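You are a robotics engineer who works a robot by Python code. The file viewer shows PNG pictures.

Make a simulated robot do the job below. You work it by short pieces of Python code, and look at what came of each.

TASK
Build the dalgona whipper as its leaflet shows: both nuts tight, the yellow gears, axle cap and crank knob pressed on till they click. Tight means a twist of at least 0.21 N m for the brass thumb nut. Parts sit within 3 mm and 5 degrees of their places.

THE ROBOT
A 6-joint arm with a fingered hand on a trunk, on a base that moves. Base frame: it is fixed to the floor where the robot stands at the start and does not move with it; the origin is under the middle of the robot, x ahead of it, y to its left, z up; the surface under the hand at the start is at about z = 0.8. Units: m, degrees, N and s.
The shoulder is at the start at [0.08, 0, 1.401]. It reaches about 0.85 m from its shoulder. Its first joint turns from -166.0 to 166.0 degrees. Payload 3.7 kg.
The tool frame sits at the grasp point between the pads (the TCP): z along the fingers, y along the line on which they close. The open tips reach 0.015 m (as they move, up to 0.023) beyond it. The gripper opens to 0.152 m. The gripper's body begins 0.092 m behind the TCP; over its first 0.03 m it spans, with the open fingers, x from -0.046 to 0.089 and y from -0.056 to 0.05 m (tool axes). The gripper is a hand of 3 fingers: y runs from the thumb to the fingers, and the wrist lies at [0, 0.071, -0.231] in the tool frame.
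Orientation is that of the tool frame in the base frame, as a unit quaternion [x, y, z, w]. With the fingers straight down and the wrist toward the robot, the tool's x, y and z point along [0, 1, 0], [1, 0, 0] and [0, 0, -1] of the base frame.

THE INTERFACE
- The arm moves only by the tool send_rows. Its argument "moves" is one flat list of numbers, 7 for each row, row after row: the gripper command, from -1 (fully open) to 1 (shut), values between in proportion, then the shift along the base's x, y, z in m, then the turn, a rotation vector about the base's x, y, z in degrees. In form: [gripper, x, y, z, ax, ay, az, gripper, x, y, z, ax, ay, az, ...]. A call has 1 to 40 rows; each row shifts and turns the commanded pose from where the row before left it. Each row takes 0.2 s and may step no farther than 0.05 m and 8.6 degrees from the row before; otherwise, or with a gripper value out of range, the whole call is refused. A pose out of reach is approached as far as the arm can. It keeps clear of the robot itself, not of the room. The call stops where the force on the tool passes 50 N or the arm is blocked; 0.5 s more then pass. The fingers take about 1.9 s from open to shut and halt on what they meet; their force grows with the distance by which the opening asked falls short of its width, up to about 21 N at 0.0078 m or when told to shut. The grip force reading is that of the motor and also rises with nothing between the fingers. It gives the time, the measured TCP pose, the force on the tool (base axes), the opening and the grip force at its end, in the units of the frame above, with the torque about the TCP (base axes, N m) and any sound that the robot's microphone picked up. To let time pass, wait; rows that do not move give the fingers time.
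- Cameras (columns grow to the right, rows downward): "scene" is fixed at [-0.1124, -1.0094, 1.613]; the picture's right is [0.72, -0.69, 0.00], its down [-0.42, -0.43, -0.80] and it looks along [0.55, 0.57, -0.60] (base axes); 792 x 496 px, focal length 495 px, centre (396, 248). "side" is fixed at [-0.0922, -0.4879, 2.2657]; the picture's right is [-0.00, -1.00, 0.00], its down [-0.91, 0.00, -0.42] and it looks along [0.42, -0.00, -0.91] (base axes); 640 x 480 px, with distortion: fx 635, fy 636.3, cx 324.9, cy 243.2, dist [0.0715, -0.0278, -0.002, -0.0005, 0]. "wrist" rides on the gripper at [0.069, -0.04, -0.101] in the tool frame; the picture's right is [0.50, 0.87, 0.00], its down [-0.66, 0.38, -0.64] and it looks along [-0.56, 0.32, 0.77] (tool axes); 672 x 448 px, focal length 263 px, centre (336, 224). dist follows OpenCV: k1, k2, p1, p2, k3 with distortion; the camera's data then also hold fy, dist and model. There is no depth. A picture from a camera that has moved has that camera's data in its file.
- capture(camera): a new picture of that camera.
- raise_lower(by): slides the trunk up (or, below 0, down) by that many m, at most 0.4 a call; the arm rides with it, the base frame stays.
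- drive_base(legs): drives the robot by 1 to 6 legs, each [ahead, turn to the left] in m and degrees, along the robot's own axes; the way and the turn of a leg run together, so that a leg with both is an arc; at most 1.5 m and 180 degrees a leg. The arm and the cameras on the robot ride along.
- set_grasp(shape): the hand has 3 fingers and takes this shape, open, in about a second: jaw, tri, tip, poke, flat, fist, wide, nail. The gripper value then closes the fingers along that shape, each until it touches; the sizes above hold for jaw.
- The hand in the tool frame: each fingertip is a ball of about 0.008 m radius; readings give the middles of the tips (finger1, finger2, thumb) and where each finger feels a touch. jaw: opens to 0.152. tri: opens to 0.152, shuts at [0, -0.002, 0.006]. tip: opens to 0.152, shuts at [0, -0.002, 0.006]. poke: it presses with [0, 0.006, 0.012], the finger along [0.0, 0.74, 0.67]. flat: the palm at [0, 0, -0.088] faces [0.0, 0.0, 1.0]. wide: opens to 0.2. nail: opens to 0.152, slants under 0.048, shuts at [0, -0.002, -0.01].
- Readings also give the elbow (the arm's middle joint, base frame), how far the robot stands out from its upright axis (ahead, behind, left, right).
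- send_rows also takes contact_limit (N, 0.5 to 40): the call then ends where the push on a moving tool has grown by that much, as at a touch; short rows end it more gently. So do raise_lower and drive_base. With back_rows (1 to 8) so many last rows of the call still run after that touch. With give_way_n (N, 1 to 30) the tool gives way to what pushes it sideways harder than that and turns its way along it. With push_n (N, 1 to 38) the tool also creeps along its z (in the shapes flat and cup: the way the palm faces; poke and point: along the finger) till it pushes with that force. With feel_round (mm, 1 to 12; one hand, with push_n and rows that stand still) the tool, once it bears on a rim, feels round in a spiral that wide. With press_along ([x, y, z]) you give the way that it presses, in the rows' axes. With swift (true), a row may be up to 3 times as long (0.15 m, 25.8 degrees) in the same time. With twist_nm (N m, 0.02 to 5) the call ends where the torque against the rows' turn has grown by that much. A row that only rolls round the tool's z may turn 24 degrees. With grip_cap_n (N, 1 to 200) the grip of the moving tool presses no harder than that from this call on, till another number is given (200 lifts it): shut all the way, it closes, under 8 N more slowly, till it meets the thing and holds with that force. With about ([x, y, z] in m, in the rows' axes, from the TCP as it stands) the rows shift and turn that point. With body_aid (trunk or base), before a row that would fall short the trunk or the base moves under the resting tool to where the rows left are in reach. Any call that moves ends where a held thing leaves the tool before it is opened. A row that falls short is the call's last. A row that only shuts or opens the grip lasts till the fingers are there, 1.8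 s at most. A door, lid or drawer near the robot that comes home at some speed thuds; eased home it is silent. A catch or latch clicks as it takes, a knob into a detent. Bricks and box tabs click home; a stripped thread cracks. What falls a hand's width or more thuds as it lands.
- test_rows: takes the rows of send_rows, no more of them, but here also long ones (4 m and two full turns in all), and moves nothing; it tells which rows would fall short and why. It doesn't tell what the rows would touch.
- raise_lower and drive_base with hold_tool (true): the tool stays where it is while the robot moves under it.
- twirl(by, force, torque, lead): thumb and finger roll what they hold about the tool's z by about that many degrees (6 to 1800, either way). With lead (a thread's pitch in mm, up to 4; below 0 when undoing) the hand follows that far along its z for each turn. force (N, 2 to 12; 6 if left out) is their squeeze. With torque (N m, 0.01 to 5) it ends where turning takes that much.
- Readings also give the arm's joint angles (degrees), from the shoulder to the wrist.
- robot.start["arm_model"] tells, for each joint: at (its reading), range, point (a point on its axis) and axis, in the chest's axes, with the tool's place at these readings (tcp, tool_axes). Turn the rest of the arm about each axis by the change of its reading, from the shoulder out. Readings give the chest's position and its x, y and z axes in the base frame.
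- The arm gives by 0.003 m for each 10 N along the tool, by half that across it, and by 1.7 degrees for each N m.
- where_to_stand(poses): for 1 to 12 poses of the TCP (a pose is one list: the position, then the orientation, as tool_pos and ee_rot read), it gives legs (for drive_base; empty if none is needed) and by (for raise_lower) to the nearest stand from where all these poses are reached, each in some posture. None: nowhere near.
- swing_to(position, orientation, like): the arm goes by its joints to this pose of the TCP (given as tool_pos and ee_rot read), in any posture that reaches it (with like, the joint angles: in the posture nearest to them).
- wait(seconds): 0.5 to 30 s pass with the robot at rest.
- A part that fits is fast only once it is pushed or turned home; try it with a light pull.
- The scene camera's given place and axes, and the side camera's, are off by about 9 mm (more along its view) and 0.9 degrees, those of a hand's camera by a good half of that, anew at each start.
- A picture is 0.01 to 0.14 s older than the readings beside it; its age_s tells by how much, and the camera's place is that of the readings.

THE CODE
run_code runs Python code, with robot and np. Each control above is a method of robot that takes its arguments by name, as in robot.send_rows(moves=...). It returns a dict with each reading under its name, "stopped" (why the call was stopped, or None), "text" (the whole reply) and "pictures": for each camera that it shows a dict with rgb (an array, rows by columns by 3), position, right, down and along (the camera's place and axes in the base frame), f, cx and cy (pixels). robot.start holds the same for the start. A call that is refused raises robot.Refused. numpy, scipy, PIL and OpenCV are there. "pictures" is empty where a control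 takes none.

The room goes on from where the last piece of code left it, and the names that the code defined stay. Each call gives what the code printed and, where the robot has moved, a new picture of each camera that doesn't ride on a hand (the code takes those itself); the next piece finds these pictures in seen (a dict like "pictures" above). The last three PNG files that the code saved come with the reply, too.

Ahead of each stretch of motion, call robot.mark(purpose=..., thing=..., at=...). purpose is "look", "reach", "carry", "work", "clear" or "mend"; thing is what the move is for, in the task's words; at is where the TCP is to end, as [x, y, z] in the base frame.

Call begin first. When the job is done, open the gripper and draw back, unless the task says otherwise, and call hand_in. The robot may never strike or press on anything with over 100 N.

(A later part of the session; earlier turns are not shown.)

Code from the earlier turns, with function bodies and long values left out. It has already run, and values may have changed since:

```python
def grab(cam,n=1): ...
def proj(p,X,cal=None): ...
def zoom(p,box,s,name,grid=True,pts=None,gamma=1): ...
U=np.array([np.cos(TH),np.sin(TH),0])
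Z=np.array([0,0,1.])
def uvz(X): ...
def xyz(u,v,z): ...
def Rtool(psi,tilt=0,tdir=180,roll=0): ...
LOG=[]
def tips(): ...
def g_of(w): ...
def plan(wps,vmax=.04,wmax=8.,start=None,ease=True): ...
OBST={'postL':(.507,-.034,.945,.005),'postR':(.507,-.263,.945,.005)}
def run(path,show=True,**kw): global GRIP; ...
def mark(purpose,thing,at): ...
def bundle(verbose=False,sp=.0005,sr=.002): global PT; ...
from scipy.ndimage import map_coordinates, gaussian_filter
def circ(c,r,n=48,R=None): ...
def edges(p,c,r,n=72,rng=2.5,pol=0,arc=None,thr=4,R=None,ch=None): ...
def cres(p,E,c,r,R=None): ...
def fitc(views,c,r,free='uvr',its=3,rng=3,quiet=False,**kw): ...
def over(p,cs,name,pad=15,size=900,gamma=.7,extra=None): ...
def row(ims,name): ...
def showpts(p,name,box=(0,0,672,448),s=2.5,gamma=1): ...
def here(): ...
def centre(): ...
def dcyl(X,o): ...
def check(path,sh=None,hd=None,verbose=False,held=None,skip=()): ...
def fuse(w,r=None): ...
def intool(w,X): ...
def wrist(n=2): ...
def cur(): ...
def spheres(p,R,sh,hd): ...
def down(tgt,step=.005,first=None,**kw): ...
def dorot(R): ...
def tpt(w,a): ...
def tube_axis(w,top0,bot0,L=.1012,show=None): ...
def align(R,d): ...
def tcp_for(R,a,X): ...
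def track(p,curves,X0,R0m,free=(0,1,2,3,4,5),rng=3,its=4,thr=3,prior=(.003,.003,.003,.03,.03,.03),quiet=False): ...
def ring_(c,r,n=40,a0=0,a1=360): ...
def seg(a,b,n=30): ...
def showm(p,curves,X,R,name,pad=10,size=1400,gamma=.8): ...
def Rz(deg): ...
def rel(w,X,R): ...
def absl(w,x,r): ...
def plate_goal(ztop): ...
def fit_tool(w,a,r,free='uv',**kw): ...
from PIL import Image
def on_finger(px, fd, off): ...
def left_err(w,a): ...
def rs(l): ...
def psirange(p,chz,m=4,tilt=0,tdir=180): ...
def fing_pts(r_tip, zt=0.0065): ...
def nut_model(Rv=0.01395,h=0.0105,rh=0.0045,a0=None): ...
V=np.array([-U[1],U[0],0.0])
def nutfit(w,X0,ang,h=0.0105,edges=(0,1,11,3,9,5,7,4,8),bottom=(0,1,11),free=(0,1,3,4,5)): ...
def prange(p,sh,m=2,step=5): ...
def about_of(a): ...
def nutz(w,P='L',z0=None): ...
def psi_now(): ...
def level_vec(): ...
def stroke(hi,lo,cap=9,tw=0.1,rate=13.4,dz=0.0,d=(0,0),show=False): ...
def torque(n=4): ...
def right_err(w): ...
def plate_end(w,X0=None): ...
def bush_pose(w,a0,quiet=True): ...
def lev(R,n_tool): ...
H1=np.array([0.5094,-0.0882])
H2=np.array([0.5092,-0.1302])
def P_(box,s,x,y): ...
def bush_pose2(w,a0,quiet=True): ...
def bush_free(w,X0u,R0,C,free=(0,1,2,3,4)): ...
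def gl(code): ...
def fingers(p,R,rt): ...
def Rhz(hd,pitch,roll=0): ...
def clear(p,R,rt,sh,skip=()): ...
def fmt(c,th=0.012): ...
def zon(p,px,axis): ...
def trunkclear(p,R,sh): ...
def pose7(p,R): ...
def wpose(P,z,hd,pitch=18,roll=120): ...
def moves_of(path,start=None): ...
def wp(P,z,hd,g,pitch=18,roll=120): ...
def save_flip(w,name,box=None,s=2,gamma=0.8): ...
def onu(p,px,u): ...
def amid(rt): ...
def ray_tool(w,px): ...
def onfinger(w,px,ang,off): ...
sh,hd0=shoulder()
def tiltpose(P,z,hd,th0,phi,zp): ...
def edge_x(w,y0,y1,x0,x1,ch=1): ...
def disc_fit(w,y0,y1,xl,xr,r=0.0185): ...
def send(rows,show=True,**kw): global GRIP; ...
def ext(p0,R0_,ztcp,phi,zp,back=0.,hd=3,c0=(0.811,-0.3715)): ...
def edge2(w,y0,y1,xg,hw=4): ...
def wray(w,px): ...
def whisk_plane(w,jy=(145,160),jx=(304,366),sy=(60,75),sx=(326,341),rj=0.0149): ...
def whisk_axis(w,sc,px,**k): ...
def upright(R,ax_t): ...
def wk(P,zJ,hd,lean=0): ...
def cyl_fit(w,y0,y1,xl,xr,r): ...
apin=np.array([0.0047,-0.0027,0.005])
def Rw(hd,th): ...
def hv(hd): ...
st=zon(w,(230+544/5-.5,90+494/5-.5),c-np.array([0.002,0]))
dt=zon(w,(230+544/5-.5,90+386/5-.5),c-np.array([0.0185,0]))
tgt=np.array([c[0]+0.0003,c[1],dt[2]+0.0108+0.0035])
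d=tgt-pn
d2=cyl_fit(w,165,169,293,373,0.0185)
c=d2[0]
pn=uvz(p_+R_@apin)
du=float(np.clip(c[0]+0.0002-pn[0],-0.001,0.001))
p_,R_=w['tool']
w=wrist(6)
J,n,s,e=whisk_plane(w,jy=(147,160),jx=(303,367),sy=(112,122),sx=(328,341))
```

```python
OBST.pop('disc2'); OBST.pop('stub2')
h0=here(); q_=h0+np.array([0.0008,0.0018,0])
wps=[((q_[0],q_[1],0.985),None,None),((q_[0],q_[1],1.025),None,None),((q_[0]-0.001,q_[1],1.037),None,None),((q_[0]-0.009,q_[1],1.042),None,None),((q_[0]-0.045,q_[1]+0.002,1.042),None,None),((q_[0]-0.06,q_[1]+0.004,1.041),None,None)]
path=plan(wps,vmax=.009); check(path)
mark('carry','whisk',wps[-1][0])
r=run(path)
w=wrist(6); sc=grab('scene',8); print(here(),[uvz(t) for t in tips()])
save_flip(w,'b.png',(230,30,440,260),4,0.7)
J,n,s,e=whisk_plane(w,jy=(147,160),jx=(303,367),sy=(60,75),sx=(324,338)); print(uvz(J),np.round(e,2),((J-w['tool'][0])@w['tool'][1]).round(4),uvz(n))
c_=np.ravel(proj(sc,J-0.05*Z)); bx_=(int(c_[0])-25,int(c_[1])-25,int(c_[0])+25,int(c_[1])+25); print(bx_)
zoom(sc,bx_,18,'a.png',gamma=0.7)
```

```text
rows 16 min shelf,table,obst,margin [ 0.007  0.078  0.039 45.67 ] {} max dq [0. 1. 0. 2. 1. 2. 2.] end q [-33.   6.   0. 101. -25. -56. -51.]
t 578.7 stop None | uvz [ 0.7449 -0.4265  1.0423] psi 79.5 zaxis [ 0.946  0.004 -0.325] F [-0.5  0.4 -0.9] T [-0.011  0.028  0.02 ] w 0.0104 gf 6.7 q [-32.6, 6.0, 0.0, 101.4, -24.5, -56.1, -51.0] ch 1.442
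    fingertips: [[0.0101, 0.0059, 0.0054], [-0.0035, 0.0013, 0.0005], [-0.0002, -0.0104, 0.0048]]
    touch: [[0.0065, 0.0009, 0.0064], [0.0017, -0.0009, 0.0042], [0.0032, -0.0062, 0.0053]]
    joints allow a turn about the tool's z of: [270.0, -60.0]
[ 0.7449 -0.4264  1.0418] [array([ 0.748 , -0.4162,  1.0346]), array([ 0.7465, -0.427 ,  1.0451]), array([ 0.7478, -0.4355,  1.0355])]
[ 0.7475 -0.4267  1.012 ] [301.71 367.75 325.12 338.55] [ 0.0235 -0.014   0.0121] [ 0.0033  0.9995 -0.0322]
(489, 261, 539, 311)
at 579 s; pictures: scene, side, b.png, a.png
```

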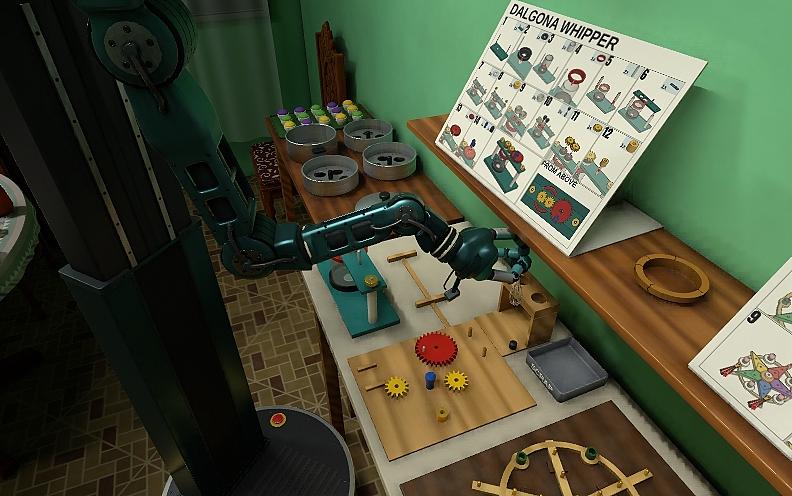

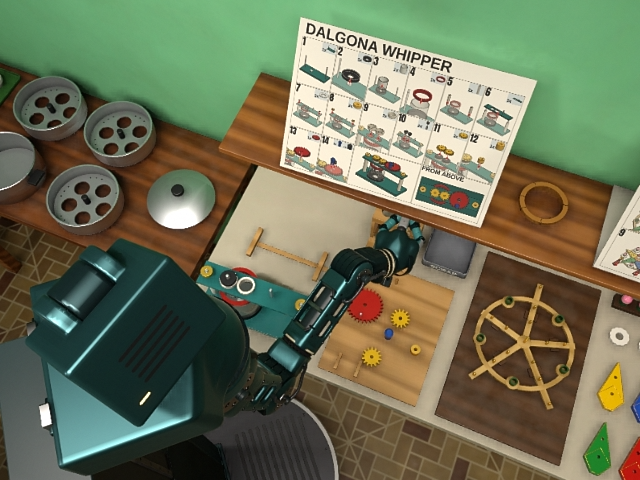

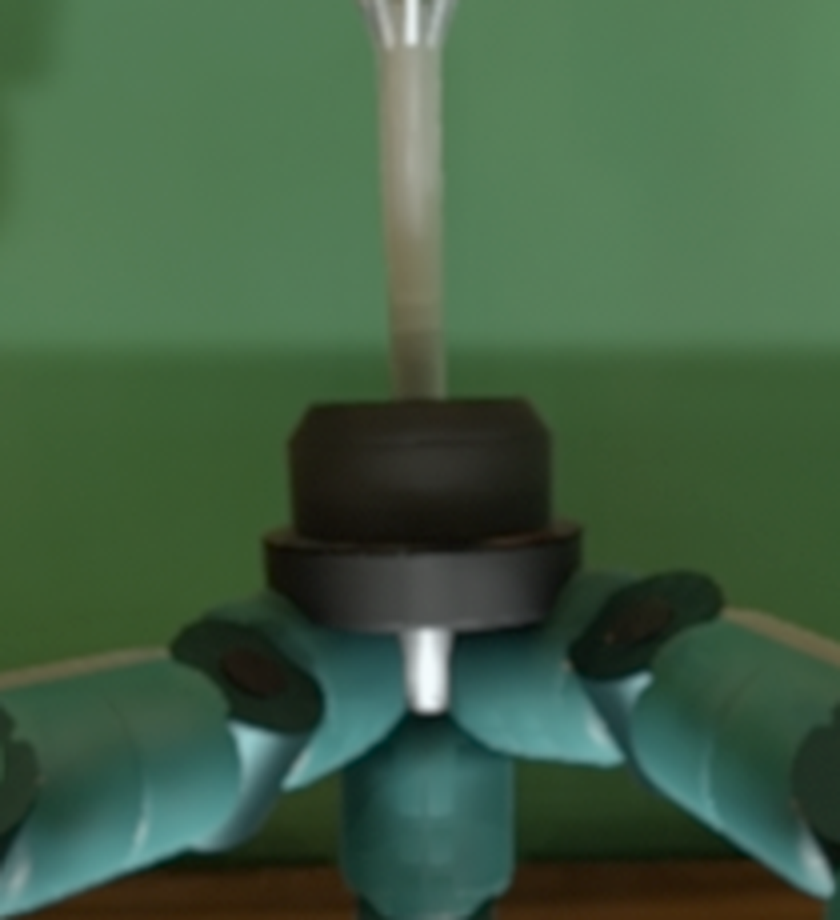

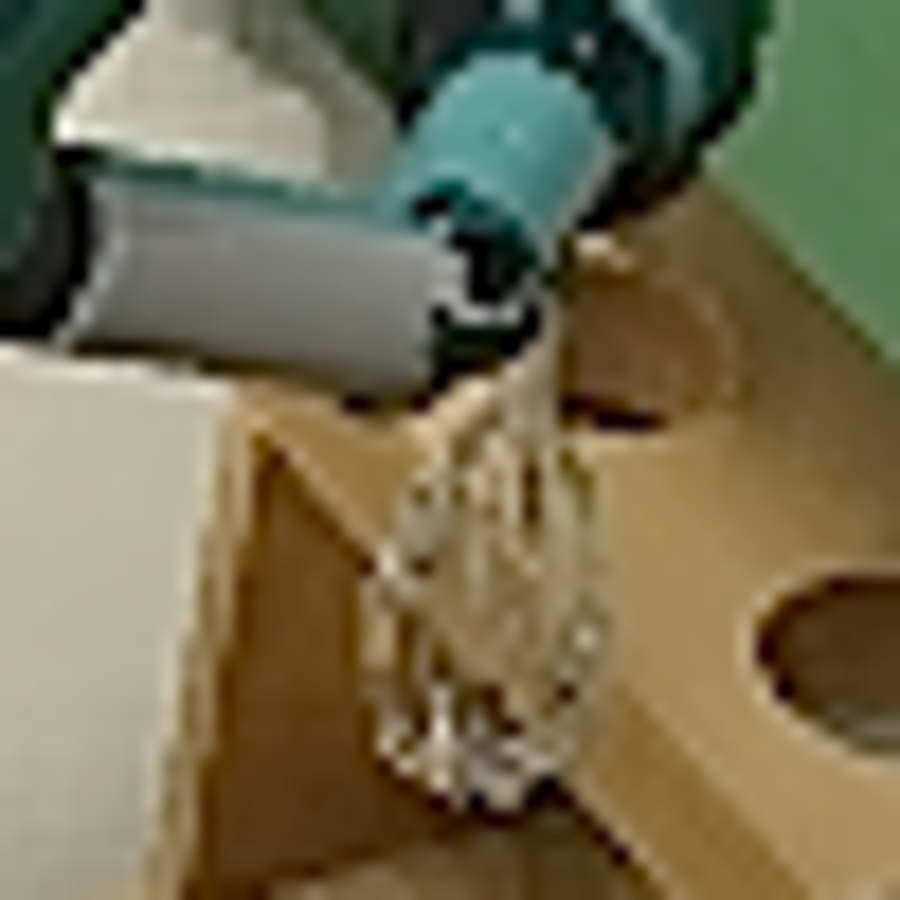

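```python
kw4=dict(jy=(147,160),jx=(303,367),sy=(60,75),sx=(324,338))
J,ax,C,e=whisk_axis(w,sc,(489+485/18-.5,261+660/18-.5),**kw4); print(uvz(J),uvz(C),uvz(ax))
axt=ax@w['tool'][1]; Jt=(J-w['tool'][0])@w['tool'][1]; print(axt,Jt)
assert np.degrees(np.arccos(-ax[2]))<6
def wk(P,zJ,hd):
    R=upright(Rhz(hd,21,120),axt); return (tuple(uvz(xyz(P[0],P[1],zJ)-R@Jt)),R,None)
wps=[wk((0.68,-0.385),1.016,4),wk((0.60,-0.235),1.04,14),wk((0.545,-0.145),1.043,19),wk((H2[0]-0.0005,H2[1]),1.038,20)]
path=plan(wps,vmax=.03,wmax=4); check(path)
t_=robot.test_rows(moves=moves_of(path))['text']; print(t_)
assert 'every row' in t_
mark('carry','whisk',wps[-1][0])
r=run(path)
w=wrist(6); sc=grab('scene',8); print(here())
c_=np.ravel(proj(sc,xyz(H2[0],H2[1],0.96)))
pts=np.vstack([proj(sc,circ((H2[0],H2[1],0.9325),0.0155,24)),proj(sc,np.array([xyz(H2[0],H2[1],z_) for z_ in np.arange(0.93,1.04,0.01)]))])
bx_=(int(c_[0])-20,int(c_[1])-28,int(c_[0])+20,int(c_[1])+20); print(bx_)
zoom(sc,bx_,20,'a.png',gamma=0.7,pts=pts)
save_flip(w,'b.png',(230,30,440,260),4,0.7)
```

```text
[ 0.7475 -0.4267  1.012 ] [ 0.7516 -0.4292  0.934 ] [ 0.0534 -0.0324 -0.9981]
[ 0.7852 -0.4927  0.3751] [ 0.0235 -0.014   0.0121]
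rows 15 min shelf,table,obst,margin [0.018 0.152 0.08  8.778] {} max dq [9. 4. 0. 6. 4. 5. 6.] end q [-107.  -25.    0.  138.  -52.  -96.  -15.]
every row is in reach
fingertips at the last pose, as now bent (base frame): [[0.433, -0.289, 1.061], [0.433, -0.299, 1.071], [0.433, -0.308, 1.06]]
t 582.3 stop None | uvz [ 0.5094 -0.1293  1.0661] psi 97.5 zaxis [ 0.868  0.326 -0.374] F [ 0.4 -0.9 -0.5] T [ 0.02  -0.025  0.01 ] w 0.0105 gf 6.7 q [-107.5, -24.4, 0.0, 137.7, -52.4, -96.3, -14.8] ch 1.442
    fingertips: [[0.0101, 0.0059, 0.0054], [-0.0035, 0.0013, 0.0005], [-0.0002, -0.0104, 0.0048]]
    touch: [[0.007, 0.0009, 0.0055], [0.002, -0.0009, 0.0041], [0.0032, -0.0058, 0.0055]]
    joints allow a turn about the tool's z of: [130.0, -120.0]
[ 0.5098 -0.1299  1.0665]
(328, 207, 368, 255)
at 582 s; pictures: scene, side, a.png, b.png
```

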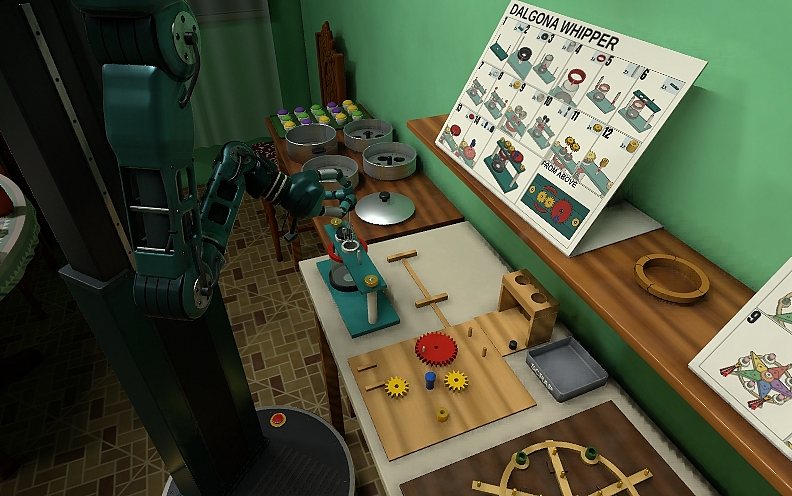

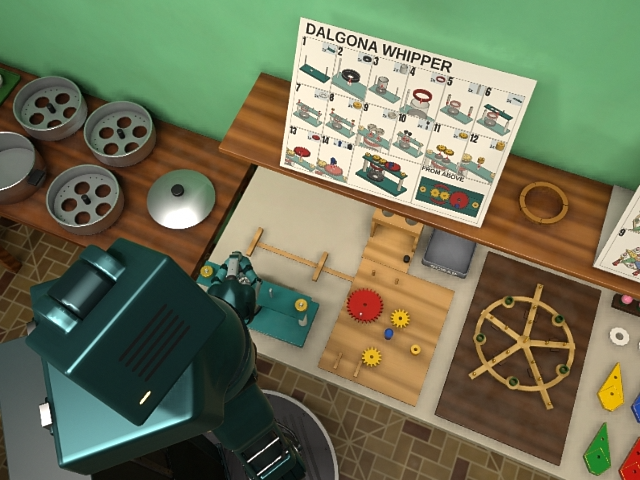

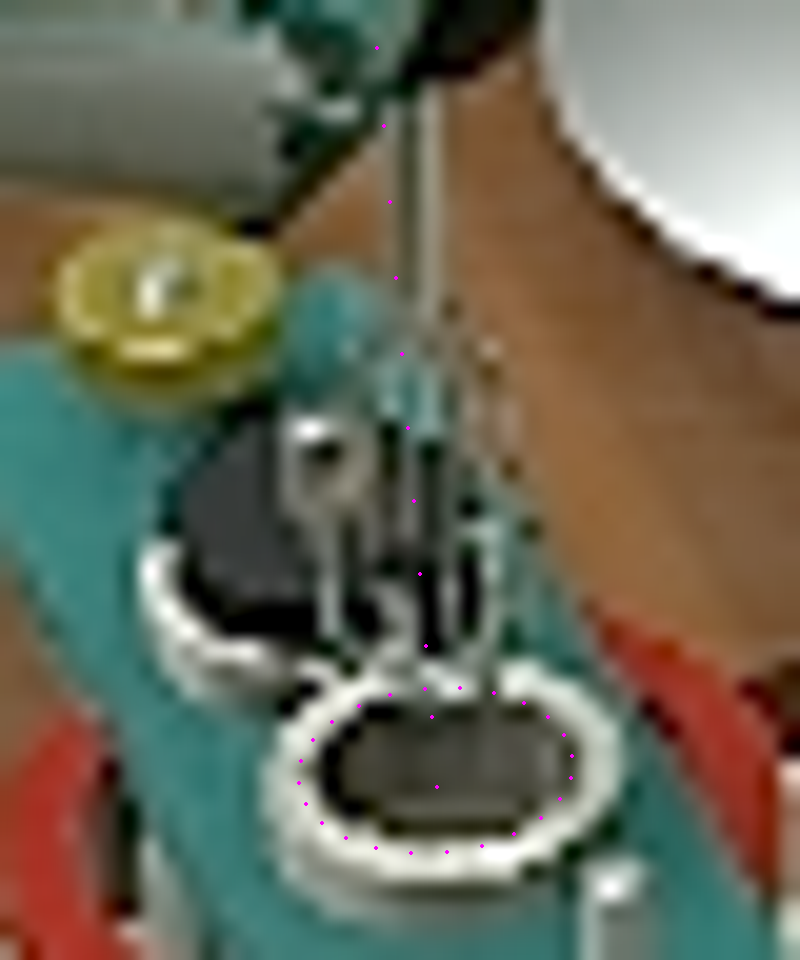

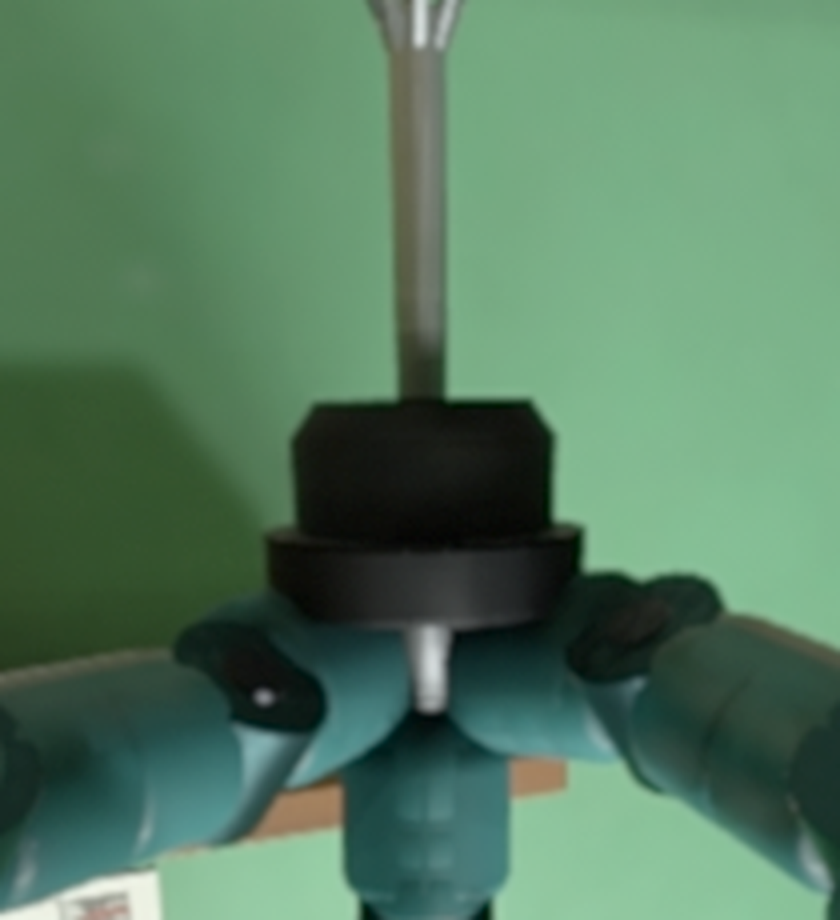

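```python
kw4=dict(jy=(147,160),jx=(303,368),sy=(60,75),sx=(328,341))
J,ax,C,e=whisk_axis(w,sc,(328+421/20-.5,207+580/20-.5),**kw4); print(uvz(J),uvz(C),uvz(ax))
d=np.array(H2)-(0.35*uvz(J)[:2]+0.65*uvz(C)[:2]); print(d)
assert np.abs(d).max()<0.005
dz=0.949-J[2]
mark('carry','whisk',here()+np.array([d[0],d[1],dz-0.02]))
n_=17
rows=[(None,(d[0]*.6,d[1]*.6,-0.003)),(None,(d[0]*.4,d[1]*.4,-0.004))]+[(None,(0,0,(dz+0.007)/n_))]*n_
r=send(rows,contact_limit=2.5)
w=wrist(6); print(here())
save_flip(w,'b.png',(230,60,440,260),5,0.7)
```

```text
[ 0.5107 -0.1287  1.0366] [ 0.51   -0.1277  0.9572] [-0.0088  0.0126 -0.9999]
[-0.0011 -0.0022]
t 586.6 stop None | uvz [ 0.5084 -0.1308  0.9796] psi 97.5 zaxis [ 0.867  0.328 -0.375] F [-0.9 -0.7 -1.2] T [-0.009 -0.004 -0.01 ] w 0.0103 gf 6.9 q [-107.4, -26.5, 0.0, 119.8, -52.3, -83.9, 0.9] ch 1.442
    fingertips: [[0.0101, 0.0059, 0.0054], [-0.0036, 0.002, 0.0017], [-0.0002, -0.0104, 0.0048]]
    touch: [[0.0073, 0.001, 0.0059], [0.0026, -0.0004, 0.0039], [0.0032, -0.0063, 0.0048]]
    joints allow a turn about the tool's z of: [130.0, -120.0]
[ 0.5082 -0.1315  0.9798]
at 587 s; pictures: scene, side, b.png
```

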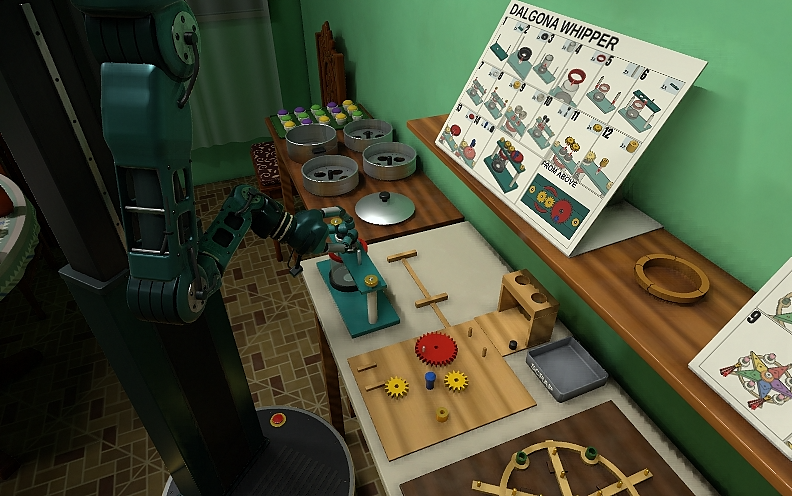

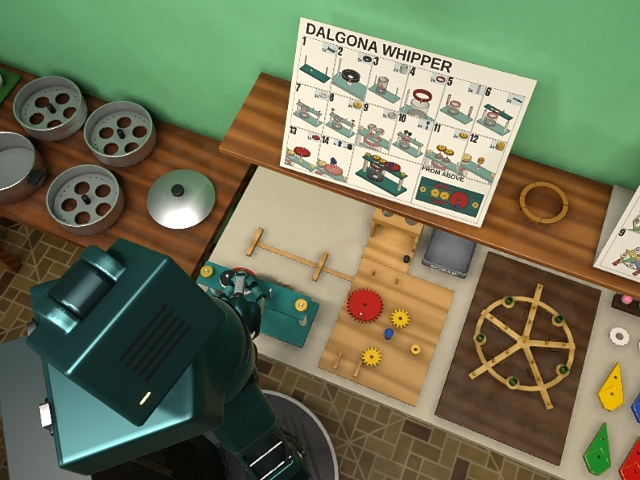

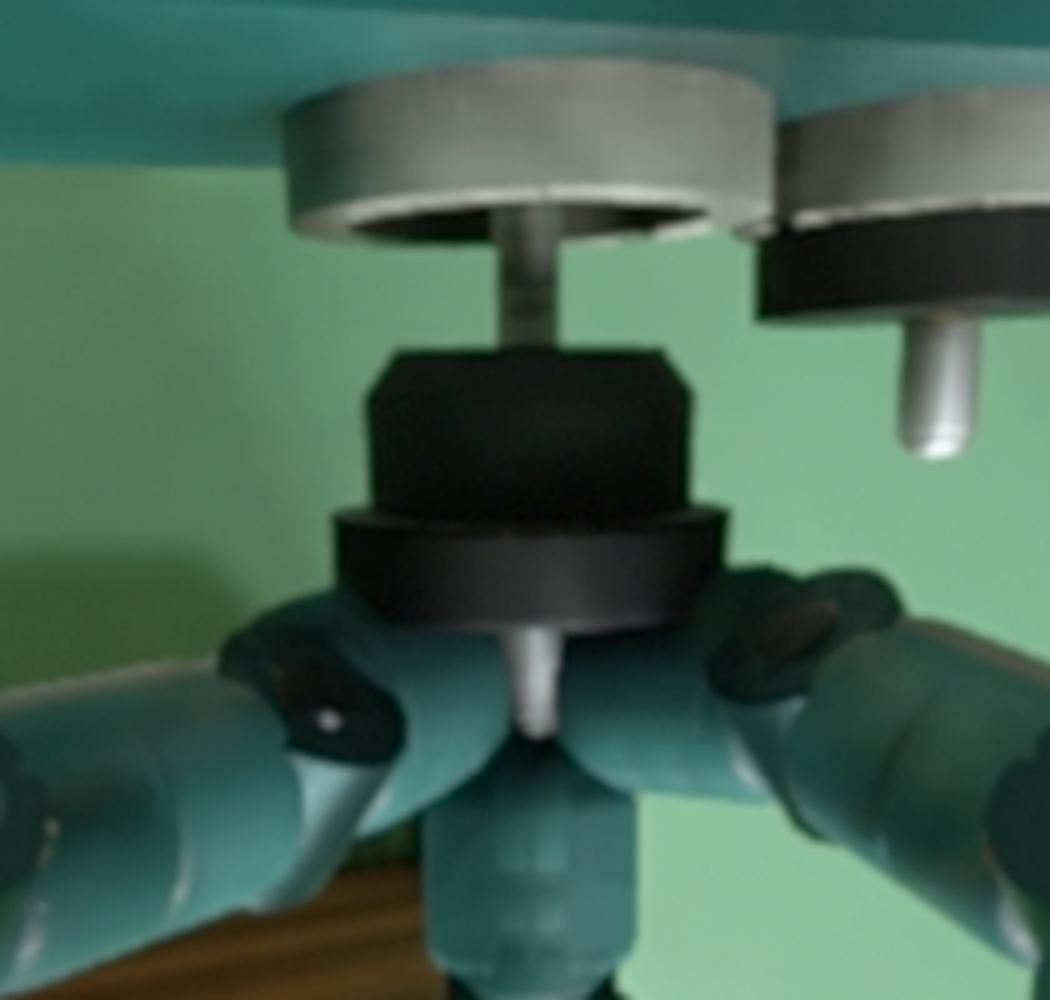

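```python
j1=cyl_fit(w,147,160,303,368,0.0149); b1=cyl_fit(w,88,100,287,384,0.0207); print(j1,b1)
d=np.clip(0.5*(b1[0]+np.array(H2))-j1[0],-0.0015,0.0015); print(d)
r=send([(None,(d[0],d[1],-0.004))]+[(None,(0,0,-0.0045))]*4+[(None,(0,0,-0.003)),(None,(0,0,-0.002))],contact_limit=3)
w=wrist(6); print(here())
save_flip(w,'b.png',(230,90,480,260),4,0.7)
```

```text
(array([ 0.5095, -0.13  ]), np.float64(302.67), np.float64(368.39)) (array([ 0.5099, -0.1292]), np.float64(286.27), np.float64(383.88))
[0.     0.0003]
t 588.6 stop stopped in row 7: the force on the tool changed by as much as was asked; the commanded pose now lies on the row's line, as far along as the tool got | uvz [ 0.5079 -0.1311  0.9547] psi 97.5 zaxis [ 0.867  0.328 -0.375] F [-0.1 -0.8  1.5] T [-0.029  0.021  0.03 ] w 0.0101 gf 8.2 q [-107.8, -26.0, 0.0, 114.3, -52.8, -81.1, 5.2] ch 1.442
    fingertips: [[0.0101, 0.0059, 0.0054], [-0.0036, 0.002, 0.0017], [-0.0002, -0.0104, 0.0048]]
    touch: [[0.0067, 0.0009, 0.006], [0.0022, -0.0015, 0.0029], [0.0022, -0.0063, 0.0044]]
    joints allow a turn about the tool's z of: [130.0, -120.0]
    stopped in row 7: the force on the tool changed by as much as was asked; the commanded pose now lies on the row's line, as far along as the tool got
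[ 0.5074 -0.131   0.9549]
at 589 s; pictures: scene, side, b.png
```

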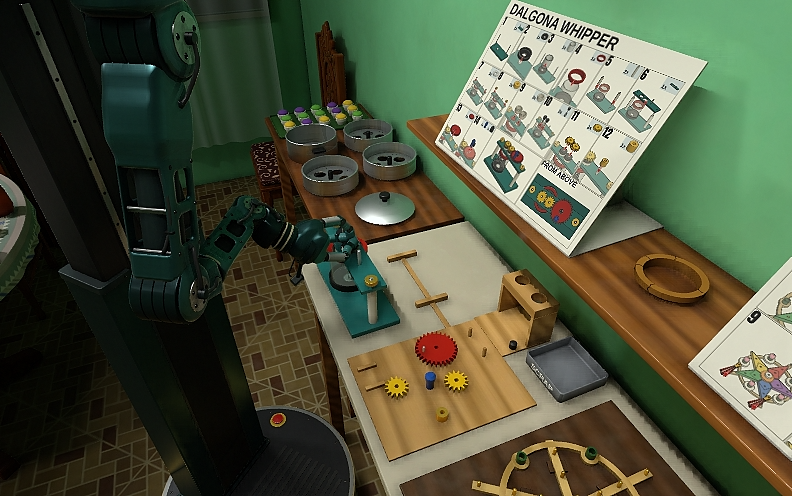

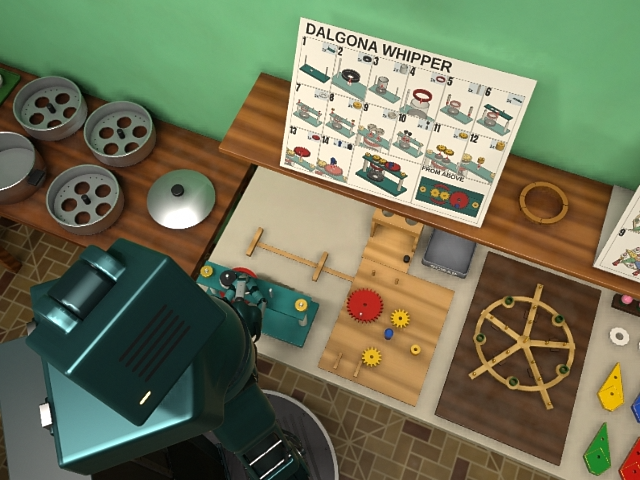

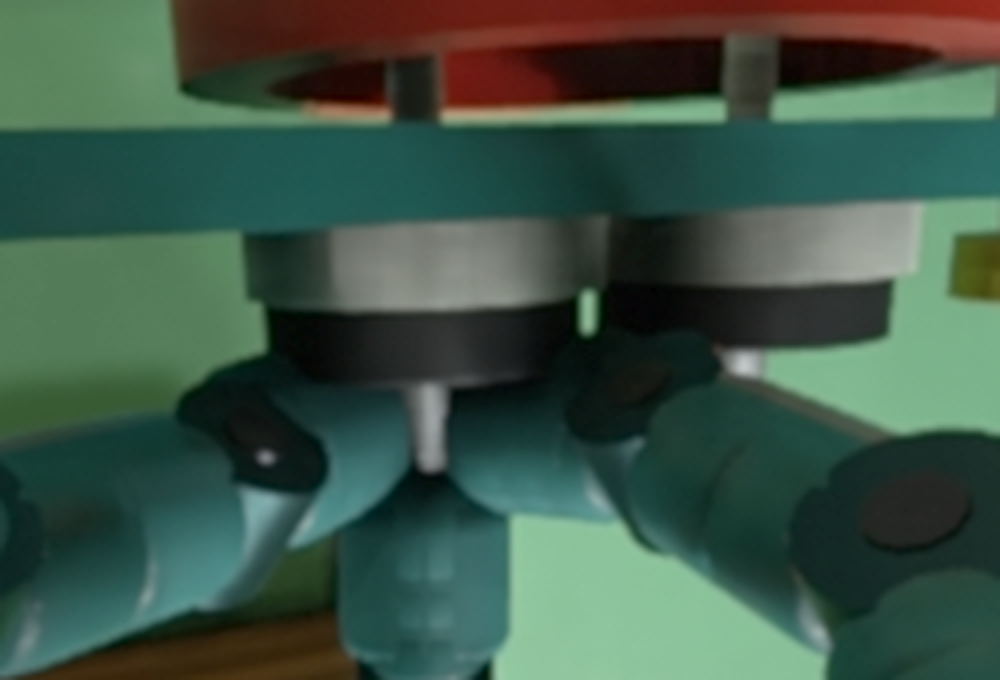

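```python
sc=grab('scene',10); sd=grab('side',10)
zoom(sd,(275,125,500,220),6,'a.png',gamma=0.9)
zoom(sc,(435,95,640,245),6,'b.png',gamma=0.9)
zoom(sd,(330,270,440,380),8,'c.png',gamma=0.9)
for i in (85,86,87,88,157,158,159): 
    r_=LOG[i]; print(i,r_['t'],r_['shape'],uvz(np.array(r_['tool_pos'])),r_['grip_width'],r_['grip_force'],r_['contact_force'],r_.get('touch'),r_.get('stopped'))
```

```text
85 180.2 tip [ 0.6571 -0.4979  0.8239] 0.041 0.1 [-0.3, 0.7, -0.3] None None
86 181.3 tip [ 0.6596 -0.4983  0.8221] 0.0409 0.1 [-0.9, 0.9, 1.4] [None, [-0.0246, 0.0127, 0.0159], [-0.0003, -0.0319, 0.0157]] None
87 182.4 tip [ 0.6593 -0.4982  0.8221] 0.0213 9.7 [0.2, -0.3, 1.6] [[0.0126, 0.0066, 0.0055], [-0.0128, 0.0065, 0.0063], [-0.0003, -0.0161, 0.0096]] None
88 183.4 tip [ 0.657  -0.4979  0.846 ] 0.0223 10.2 [0.2, -0.6, 0.2] [[0.0119, 0.006, 0.007], [-0.0135, 0.0062, 0.006], [0.0005, -0.0138, 0.0059]] None
157 393.0 tip [ 0.5071 -0.2636  0.941 ] 0.0227 6.3 [1.5, 1.4, -0.1] [[0.0122, 0.0066, 0.0065], [-0.0128, 0.0077, 0.0061], [0.0017, -0.0136, 0.0056]] None
158 394.5 tip [ 0.5074 -0.2636  0.9408] 0.0227 6.2 [-0.6, 0.4, -0.9] [[0.0118, 0.0058, 0.0059], [-0.0114, 0.0068, 0.0063], [0.0005, -0.0132, 0.0054]] None
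159 397.8 tip [ 0.5074 -0.2634  0.9433] 0.0223 6.8 [1.4, -0.7, -0.3] [[0.0112, 0.0071, 0.0065], [-0.0114, 0.007, 0.006], [-0.0005, -0.014, 0.0054]] None
at 589 s; pictures: a.png, b.png, c.png
```

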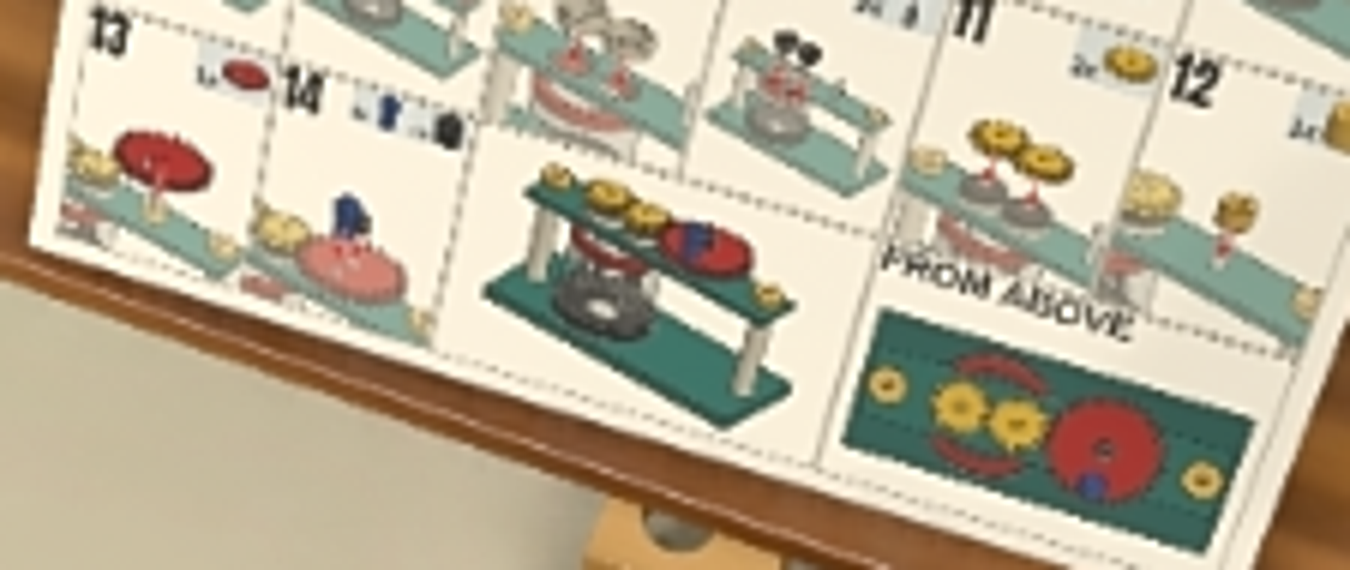

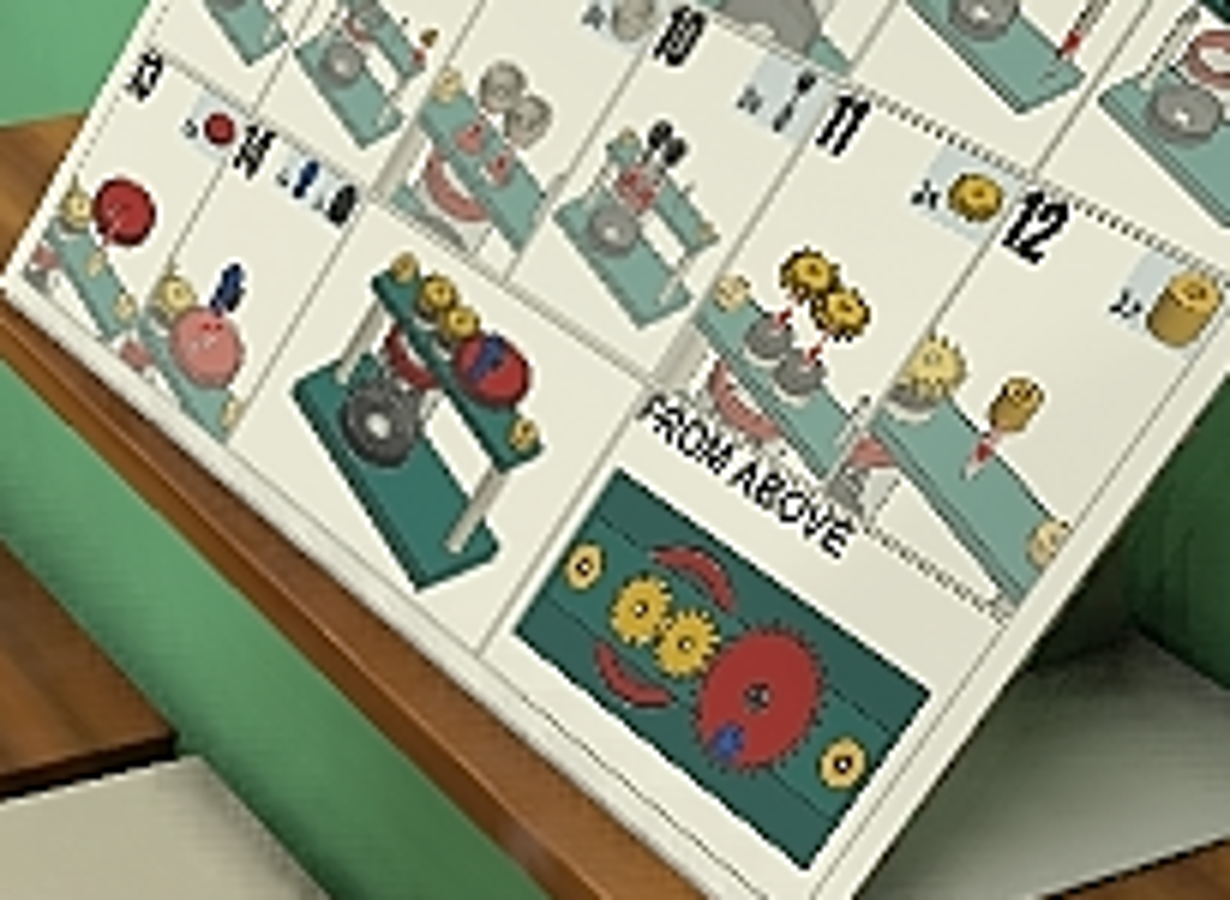

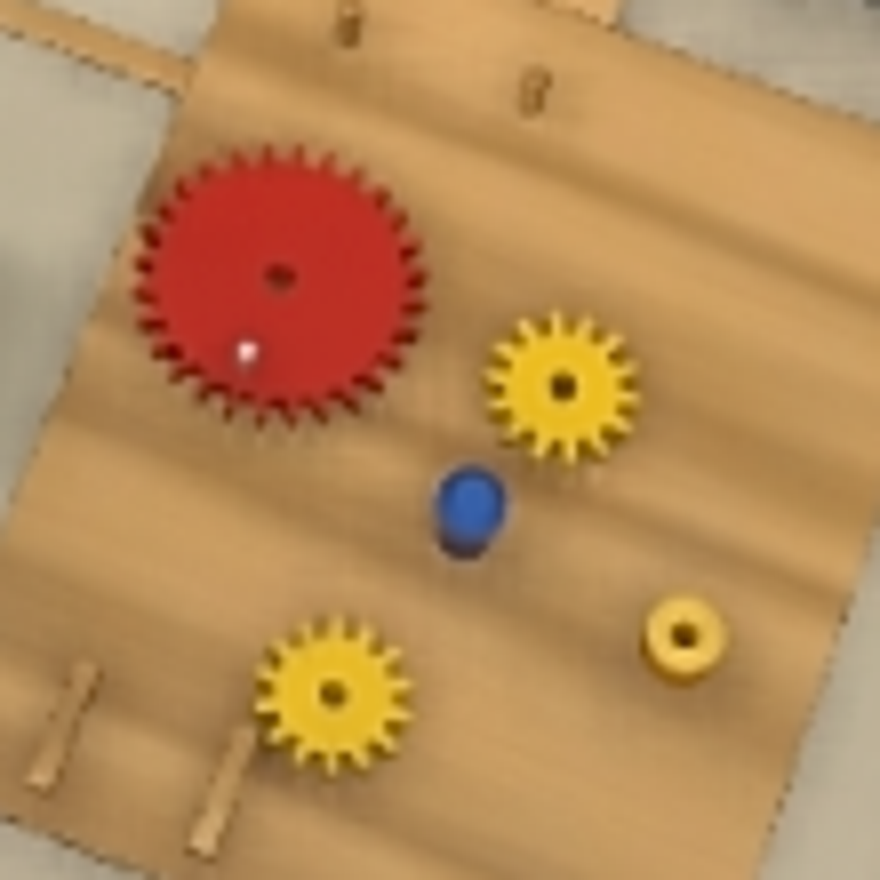

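```python
pts_={'yA':(0.5952,-0.4783,0.822),'yB':(0.486,-0.445,0.822),'red':(0.601,-0.389,0.822),'spacer':(0.537,-0.534,0.822),'knob':(0.548,-0.464,0.84),
'H2':(H2[0],H2[1],0.9545),'H2h':(H2[0],H2[1],0.98),'H1':(H1[0],H1[1],0.9545),'H1h':(H1[0],H1[1],0.98),'ax':(0.5088,-0.1932,0.94),'axh':(0.5088,-0.1932,0.99),'pin':(0.479,-0.1932,0.975),'pinh':(0.479,-0.1932,1.0)}
for zt in (1.41,1.442,1.475):
    s_=sh+Z*(zt-sh[2]); print(zt)
    for k,v in pts_.items(): print('  ',k,prange(v,s_))
```

```text
1.41
   yA [(10, 140), (160, 290)]
   yB [(35, 135), (155, 255)]
   red [(25, 155), (170, 300)]
   spacer [(0, 130), (150, 355)]
   knob [(30, 140), (160, 265)]
   H2 [(135, 195), (215, 280)]
   H2h [(140, 195), (220, 270)]
   H1 [(140, 200), (225, 285)]
   H1h [(145, 200), (225, 280)]
   ax [(120, 185), (205, 270)]
   axh [(135, 180), (205, 255)]
   pin [(135, 185), (210, 255)]
   pinh [(145, 185), (210, 250)]
1.442
   yA [(40, 140), (160, 260)]
   yB [(20, 135), (155, 275)]
   red [(10, 155), (170, 310)]
   spacer [(15, 130), (150, 265)]
   knob [(10, 140), (155, 290)]
   H2 [(125, 195), (215, 285)]
   H2h [(130, 195), (215, 280)]
   H1 [(130, 200), (225, 295)]
   H1h [(135, 200), (225, 290)]
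   ax [(110, 185), (205, 275)]
   axh [(125, 180), (205, 265)]
   pin [(125, 185), (205, 265)]
   pinh [(130, 185), (210, 260)]
1.475
   yA [(65, 145), (160, 235)]
   yB [(0, 140), (155, 355)]
   red [(50, 155), (170, 275)]
   spacer [(40, 130), (145, 235)]
   knob [(0, 140), (155, 305), (350, 355)]
   H2 [(115, 195), (215, 295)]
   H2h [(125, 195), (215, 290)]
   H1 [(120, 200), (220, 305)]
   H1h [(125, 200), (225, 295)]
   ax [(100, 185), (205, 285)]
   axh [(115, 185), (205, 275)]
   pin [(115, 185), (205, 275)]
   pinh [(125, 185), (205, 270)]
at 589 s; pictures: none, as the robot has not moved
```

```python
OBST['wh2']=(H2[0],H2[1],0.9395,0.0185); OBST['st2']=(H2[0],H2[1],0.954,0.004)
OBST['red']=(0.601,-0.389,0.8163,0.045); OBST['rpin']=(0.5715,-0.388,0.829,0.003); OBST['spacer']=(0.537,-0.534,0.823,0.013)
yA=(0.5952,-0.4783); yB=(0.486,-0.445)
h0=here()
wps=[(tuple(h0+np.array([-0.001,-0.0005,0.004])),None,g_of(0.024)),(tuple(h0+np.array([-0.001,-0.001,0.028])),None,g_of(0.026)),((0.535,-0.16,1.03),Rw(17,30),g_of(0.035)),((0.585,-0.32,1.01),Rw(10,58),g_of(0.05)),((0.595,-0.45,0.915),Rtool(67,8,170),g_of(0.06)),((yA[0],yA[1],0.846),Rtool(66),g_of(0.06))]
path=plan(wps[1:],start=(xyz(*wps[0][0]),cur()[1]),vmax=.04)
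path=[(cur()[0]+0.0015*Z,cur()[1],g_of(0.024)),(xyz(*wps[0][0]),cur()[1],g_of(0.024))]+[(p,R,min(g,g_of(0.024))) for p,R,g in path]
check(path,skip=('wh2','st2'))
t_=robot.test_rows(moves=moves_of(path))['text']; print(t_)
assert 'every row' in t_
mark('clear','whisk',wps[1][0])
r=run(path[:4],grip_cap_n=10)
mark('reach','yellow gear',wps[-1][0])
if r['stopped']: print('stopped early')
else:
    r=run(path[4:])
w=wrist(6); print(here())
save_flip(w,'b.png',None,2,0.8)
```

```text
rows 16 min shelf,table,obst,margin [0.044 0.08  0.001 8.308] {'knob': 0.01, 'plate': 0.008, 'axle': 0.01, 'bush1': 0.005, 'bush2': 0.002, 'wh1': 0.001, 'st1': 0.013} max dq [13.  6.  0. 15.  6.  6. 16.] end q [-30.  24.   0.  58. -40. -87. -82.]
every row is in reach
fingertips at the last pose, as now bent (base frame): [[0.387, -0.645, 0.843], [0.393, -0.657, 0.847], [0.382, -0.664, 0.843]]
t 589.9 stop None | uvz [ 0.5181 -0.1407  1.0138] psi 94.1 zaxis [ 0.851  0.291 -0.437] F [-0.3 -0.1  0.3] T [-0.027 -0.042 -0.02 ] w 0.0279 gf 0.1 q [-101.8, -24.7, 0.0, 128.9, -49.1, -90.1, -12.9] ch 1.442
    fingertips: [[0.0182, 0.011, 0.006], [-0.0181, 0.0095, 0.0045], [0.0002, -0.0233, 0.006]]
    joints allow a turn about the tool's z of: [120.0, -120.0]
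t 593.0 stop None | uvz [ 0.5945 -0.4783  0.8476] psi 65.9 zaxis [-0.002  0.    -1.   ] F [ 0.8 -0.8  0.4] T [0.009 0.004 0.01 ] w 0.0587 gf 0.0 q [-29.9, 24.2, 0.0, 58.7, -40.1, -87.3, -82.5] ch 1.442
    fingertips: [[0.0331, 0.0192, 0.0058], [-0.033, 0.0194, 0.0074], [-0.0002, -0.0381, 0.0064]]
    joints allow a turn about the tool's z of: [60.0, -80.0]
[ 0.5949 -0.4776  0.8473]
at 593 s; pictures: scene, side, b.png
```

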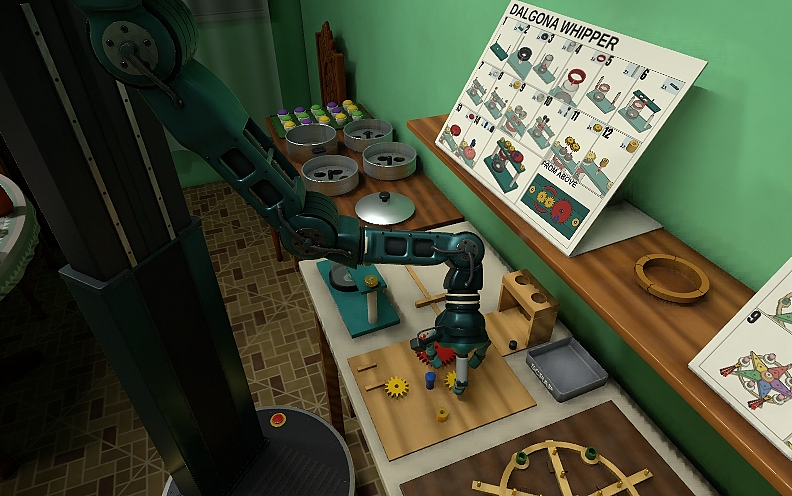

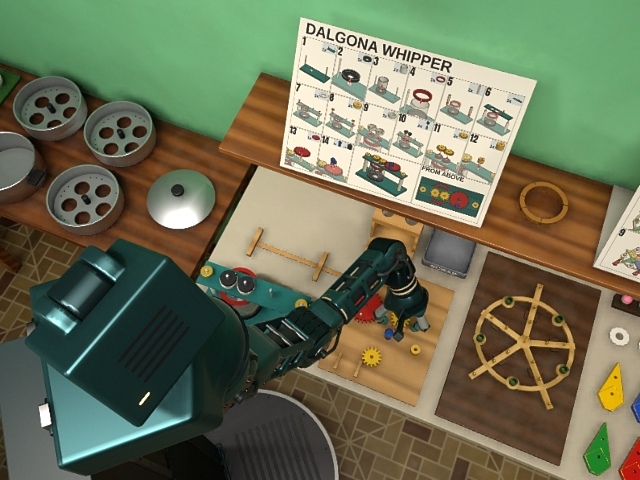

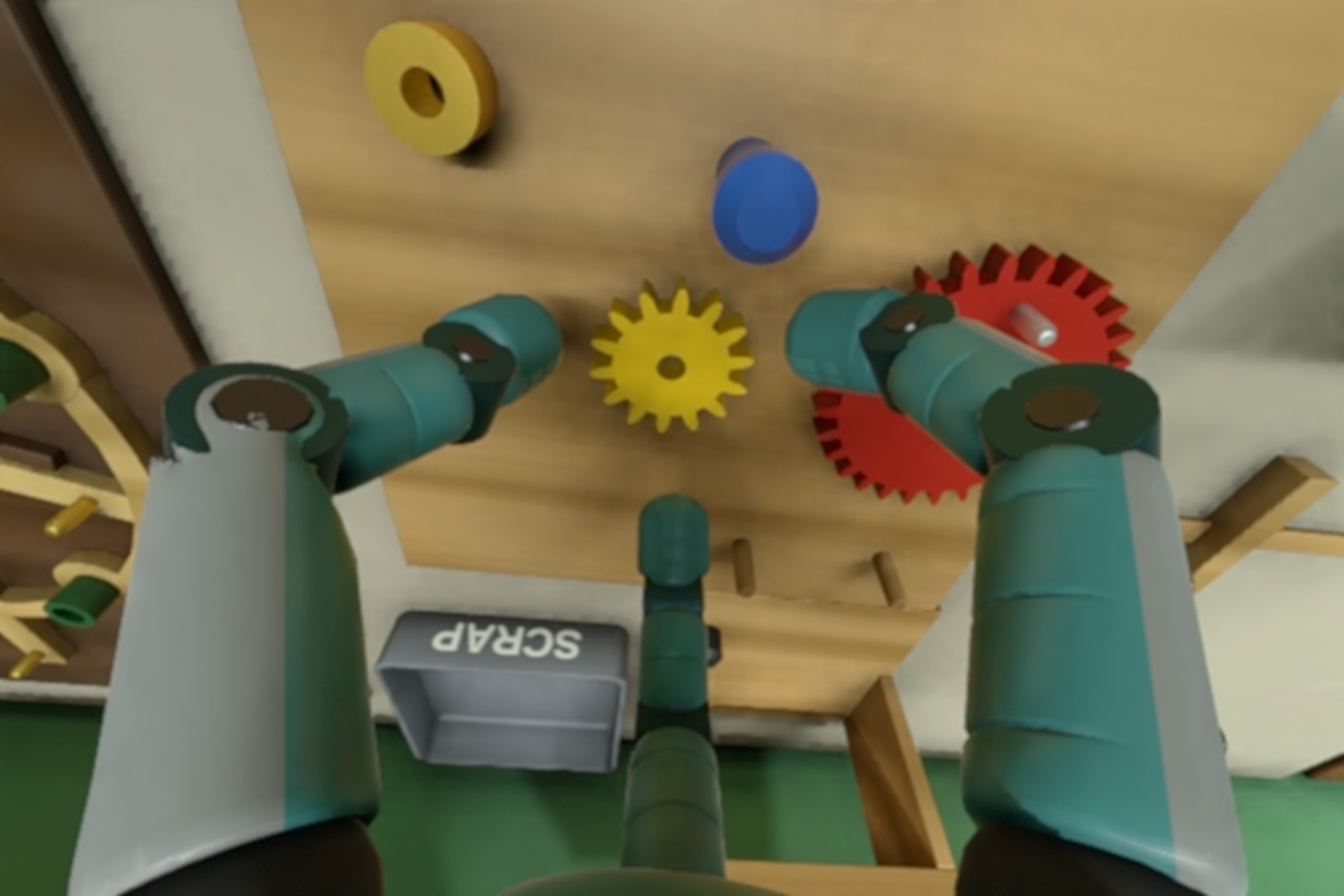

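```python
wy1=w
def rect(w,c,half,n=700,ex=None,ey=None,gamma=0.8,name=None,pts=None):
    """top view of plane through c (xyz); image up = +u, image left = +v"""
    ex=-V if ex is None else ex; ey=-U if ey is None else ey
    g=np.linspace(-half,half,n); A,B=np.meshgrid(g,g); P=c+A[...,None]*ex+B[...,None]*ey
    uv=proj(w,P.reshape(-1,3)); im=np.stack([map_coordinates(w['rgb'][...,k].astype(float),[uv[:,1],uv[:,0]],order=3,mode='constant') for k in range(3)],-1).reshape(n,n,3)
    im=Image.fromarray((np.clip(im/255,0,1)**gamma*255).astype(np.uint8))
    if pts is not None:
        from PIL import ImageDraw; d=ImageDraw.Draw(im)
        for X in pts:
            a=((X-c)@ex/half+1)/2*(n-1); b=((X-c)@ey/half+1)/2*(n-1); d.ellipse((a-1.5,b-1.5,a+1.5,b+1.5),fill=(255,0,255))
    if name: im.save(name)
    return im
rect(w,xyz(*yA,0.8167),0.03,900,name='a.png',pts=np.vstack([circ((*yA,0.8167),r_,60) for r_ in (0.004,0.018,0.024)]))
zoom(w,(285,125,390,230),9,'b.png',gamma=0.8)
```

```text
at 593 s; pictures: a.png, b.png
```

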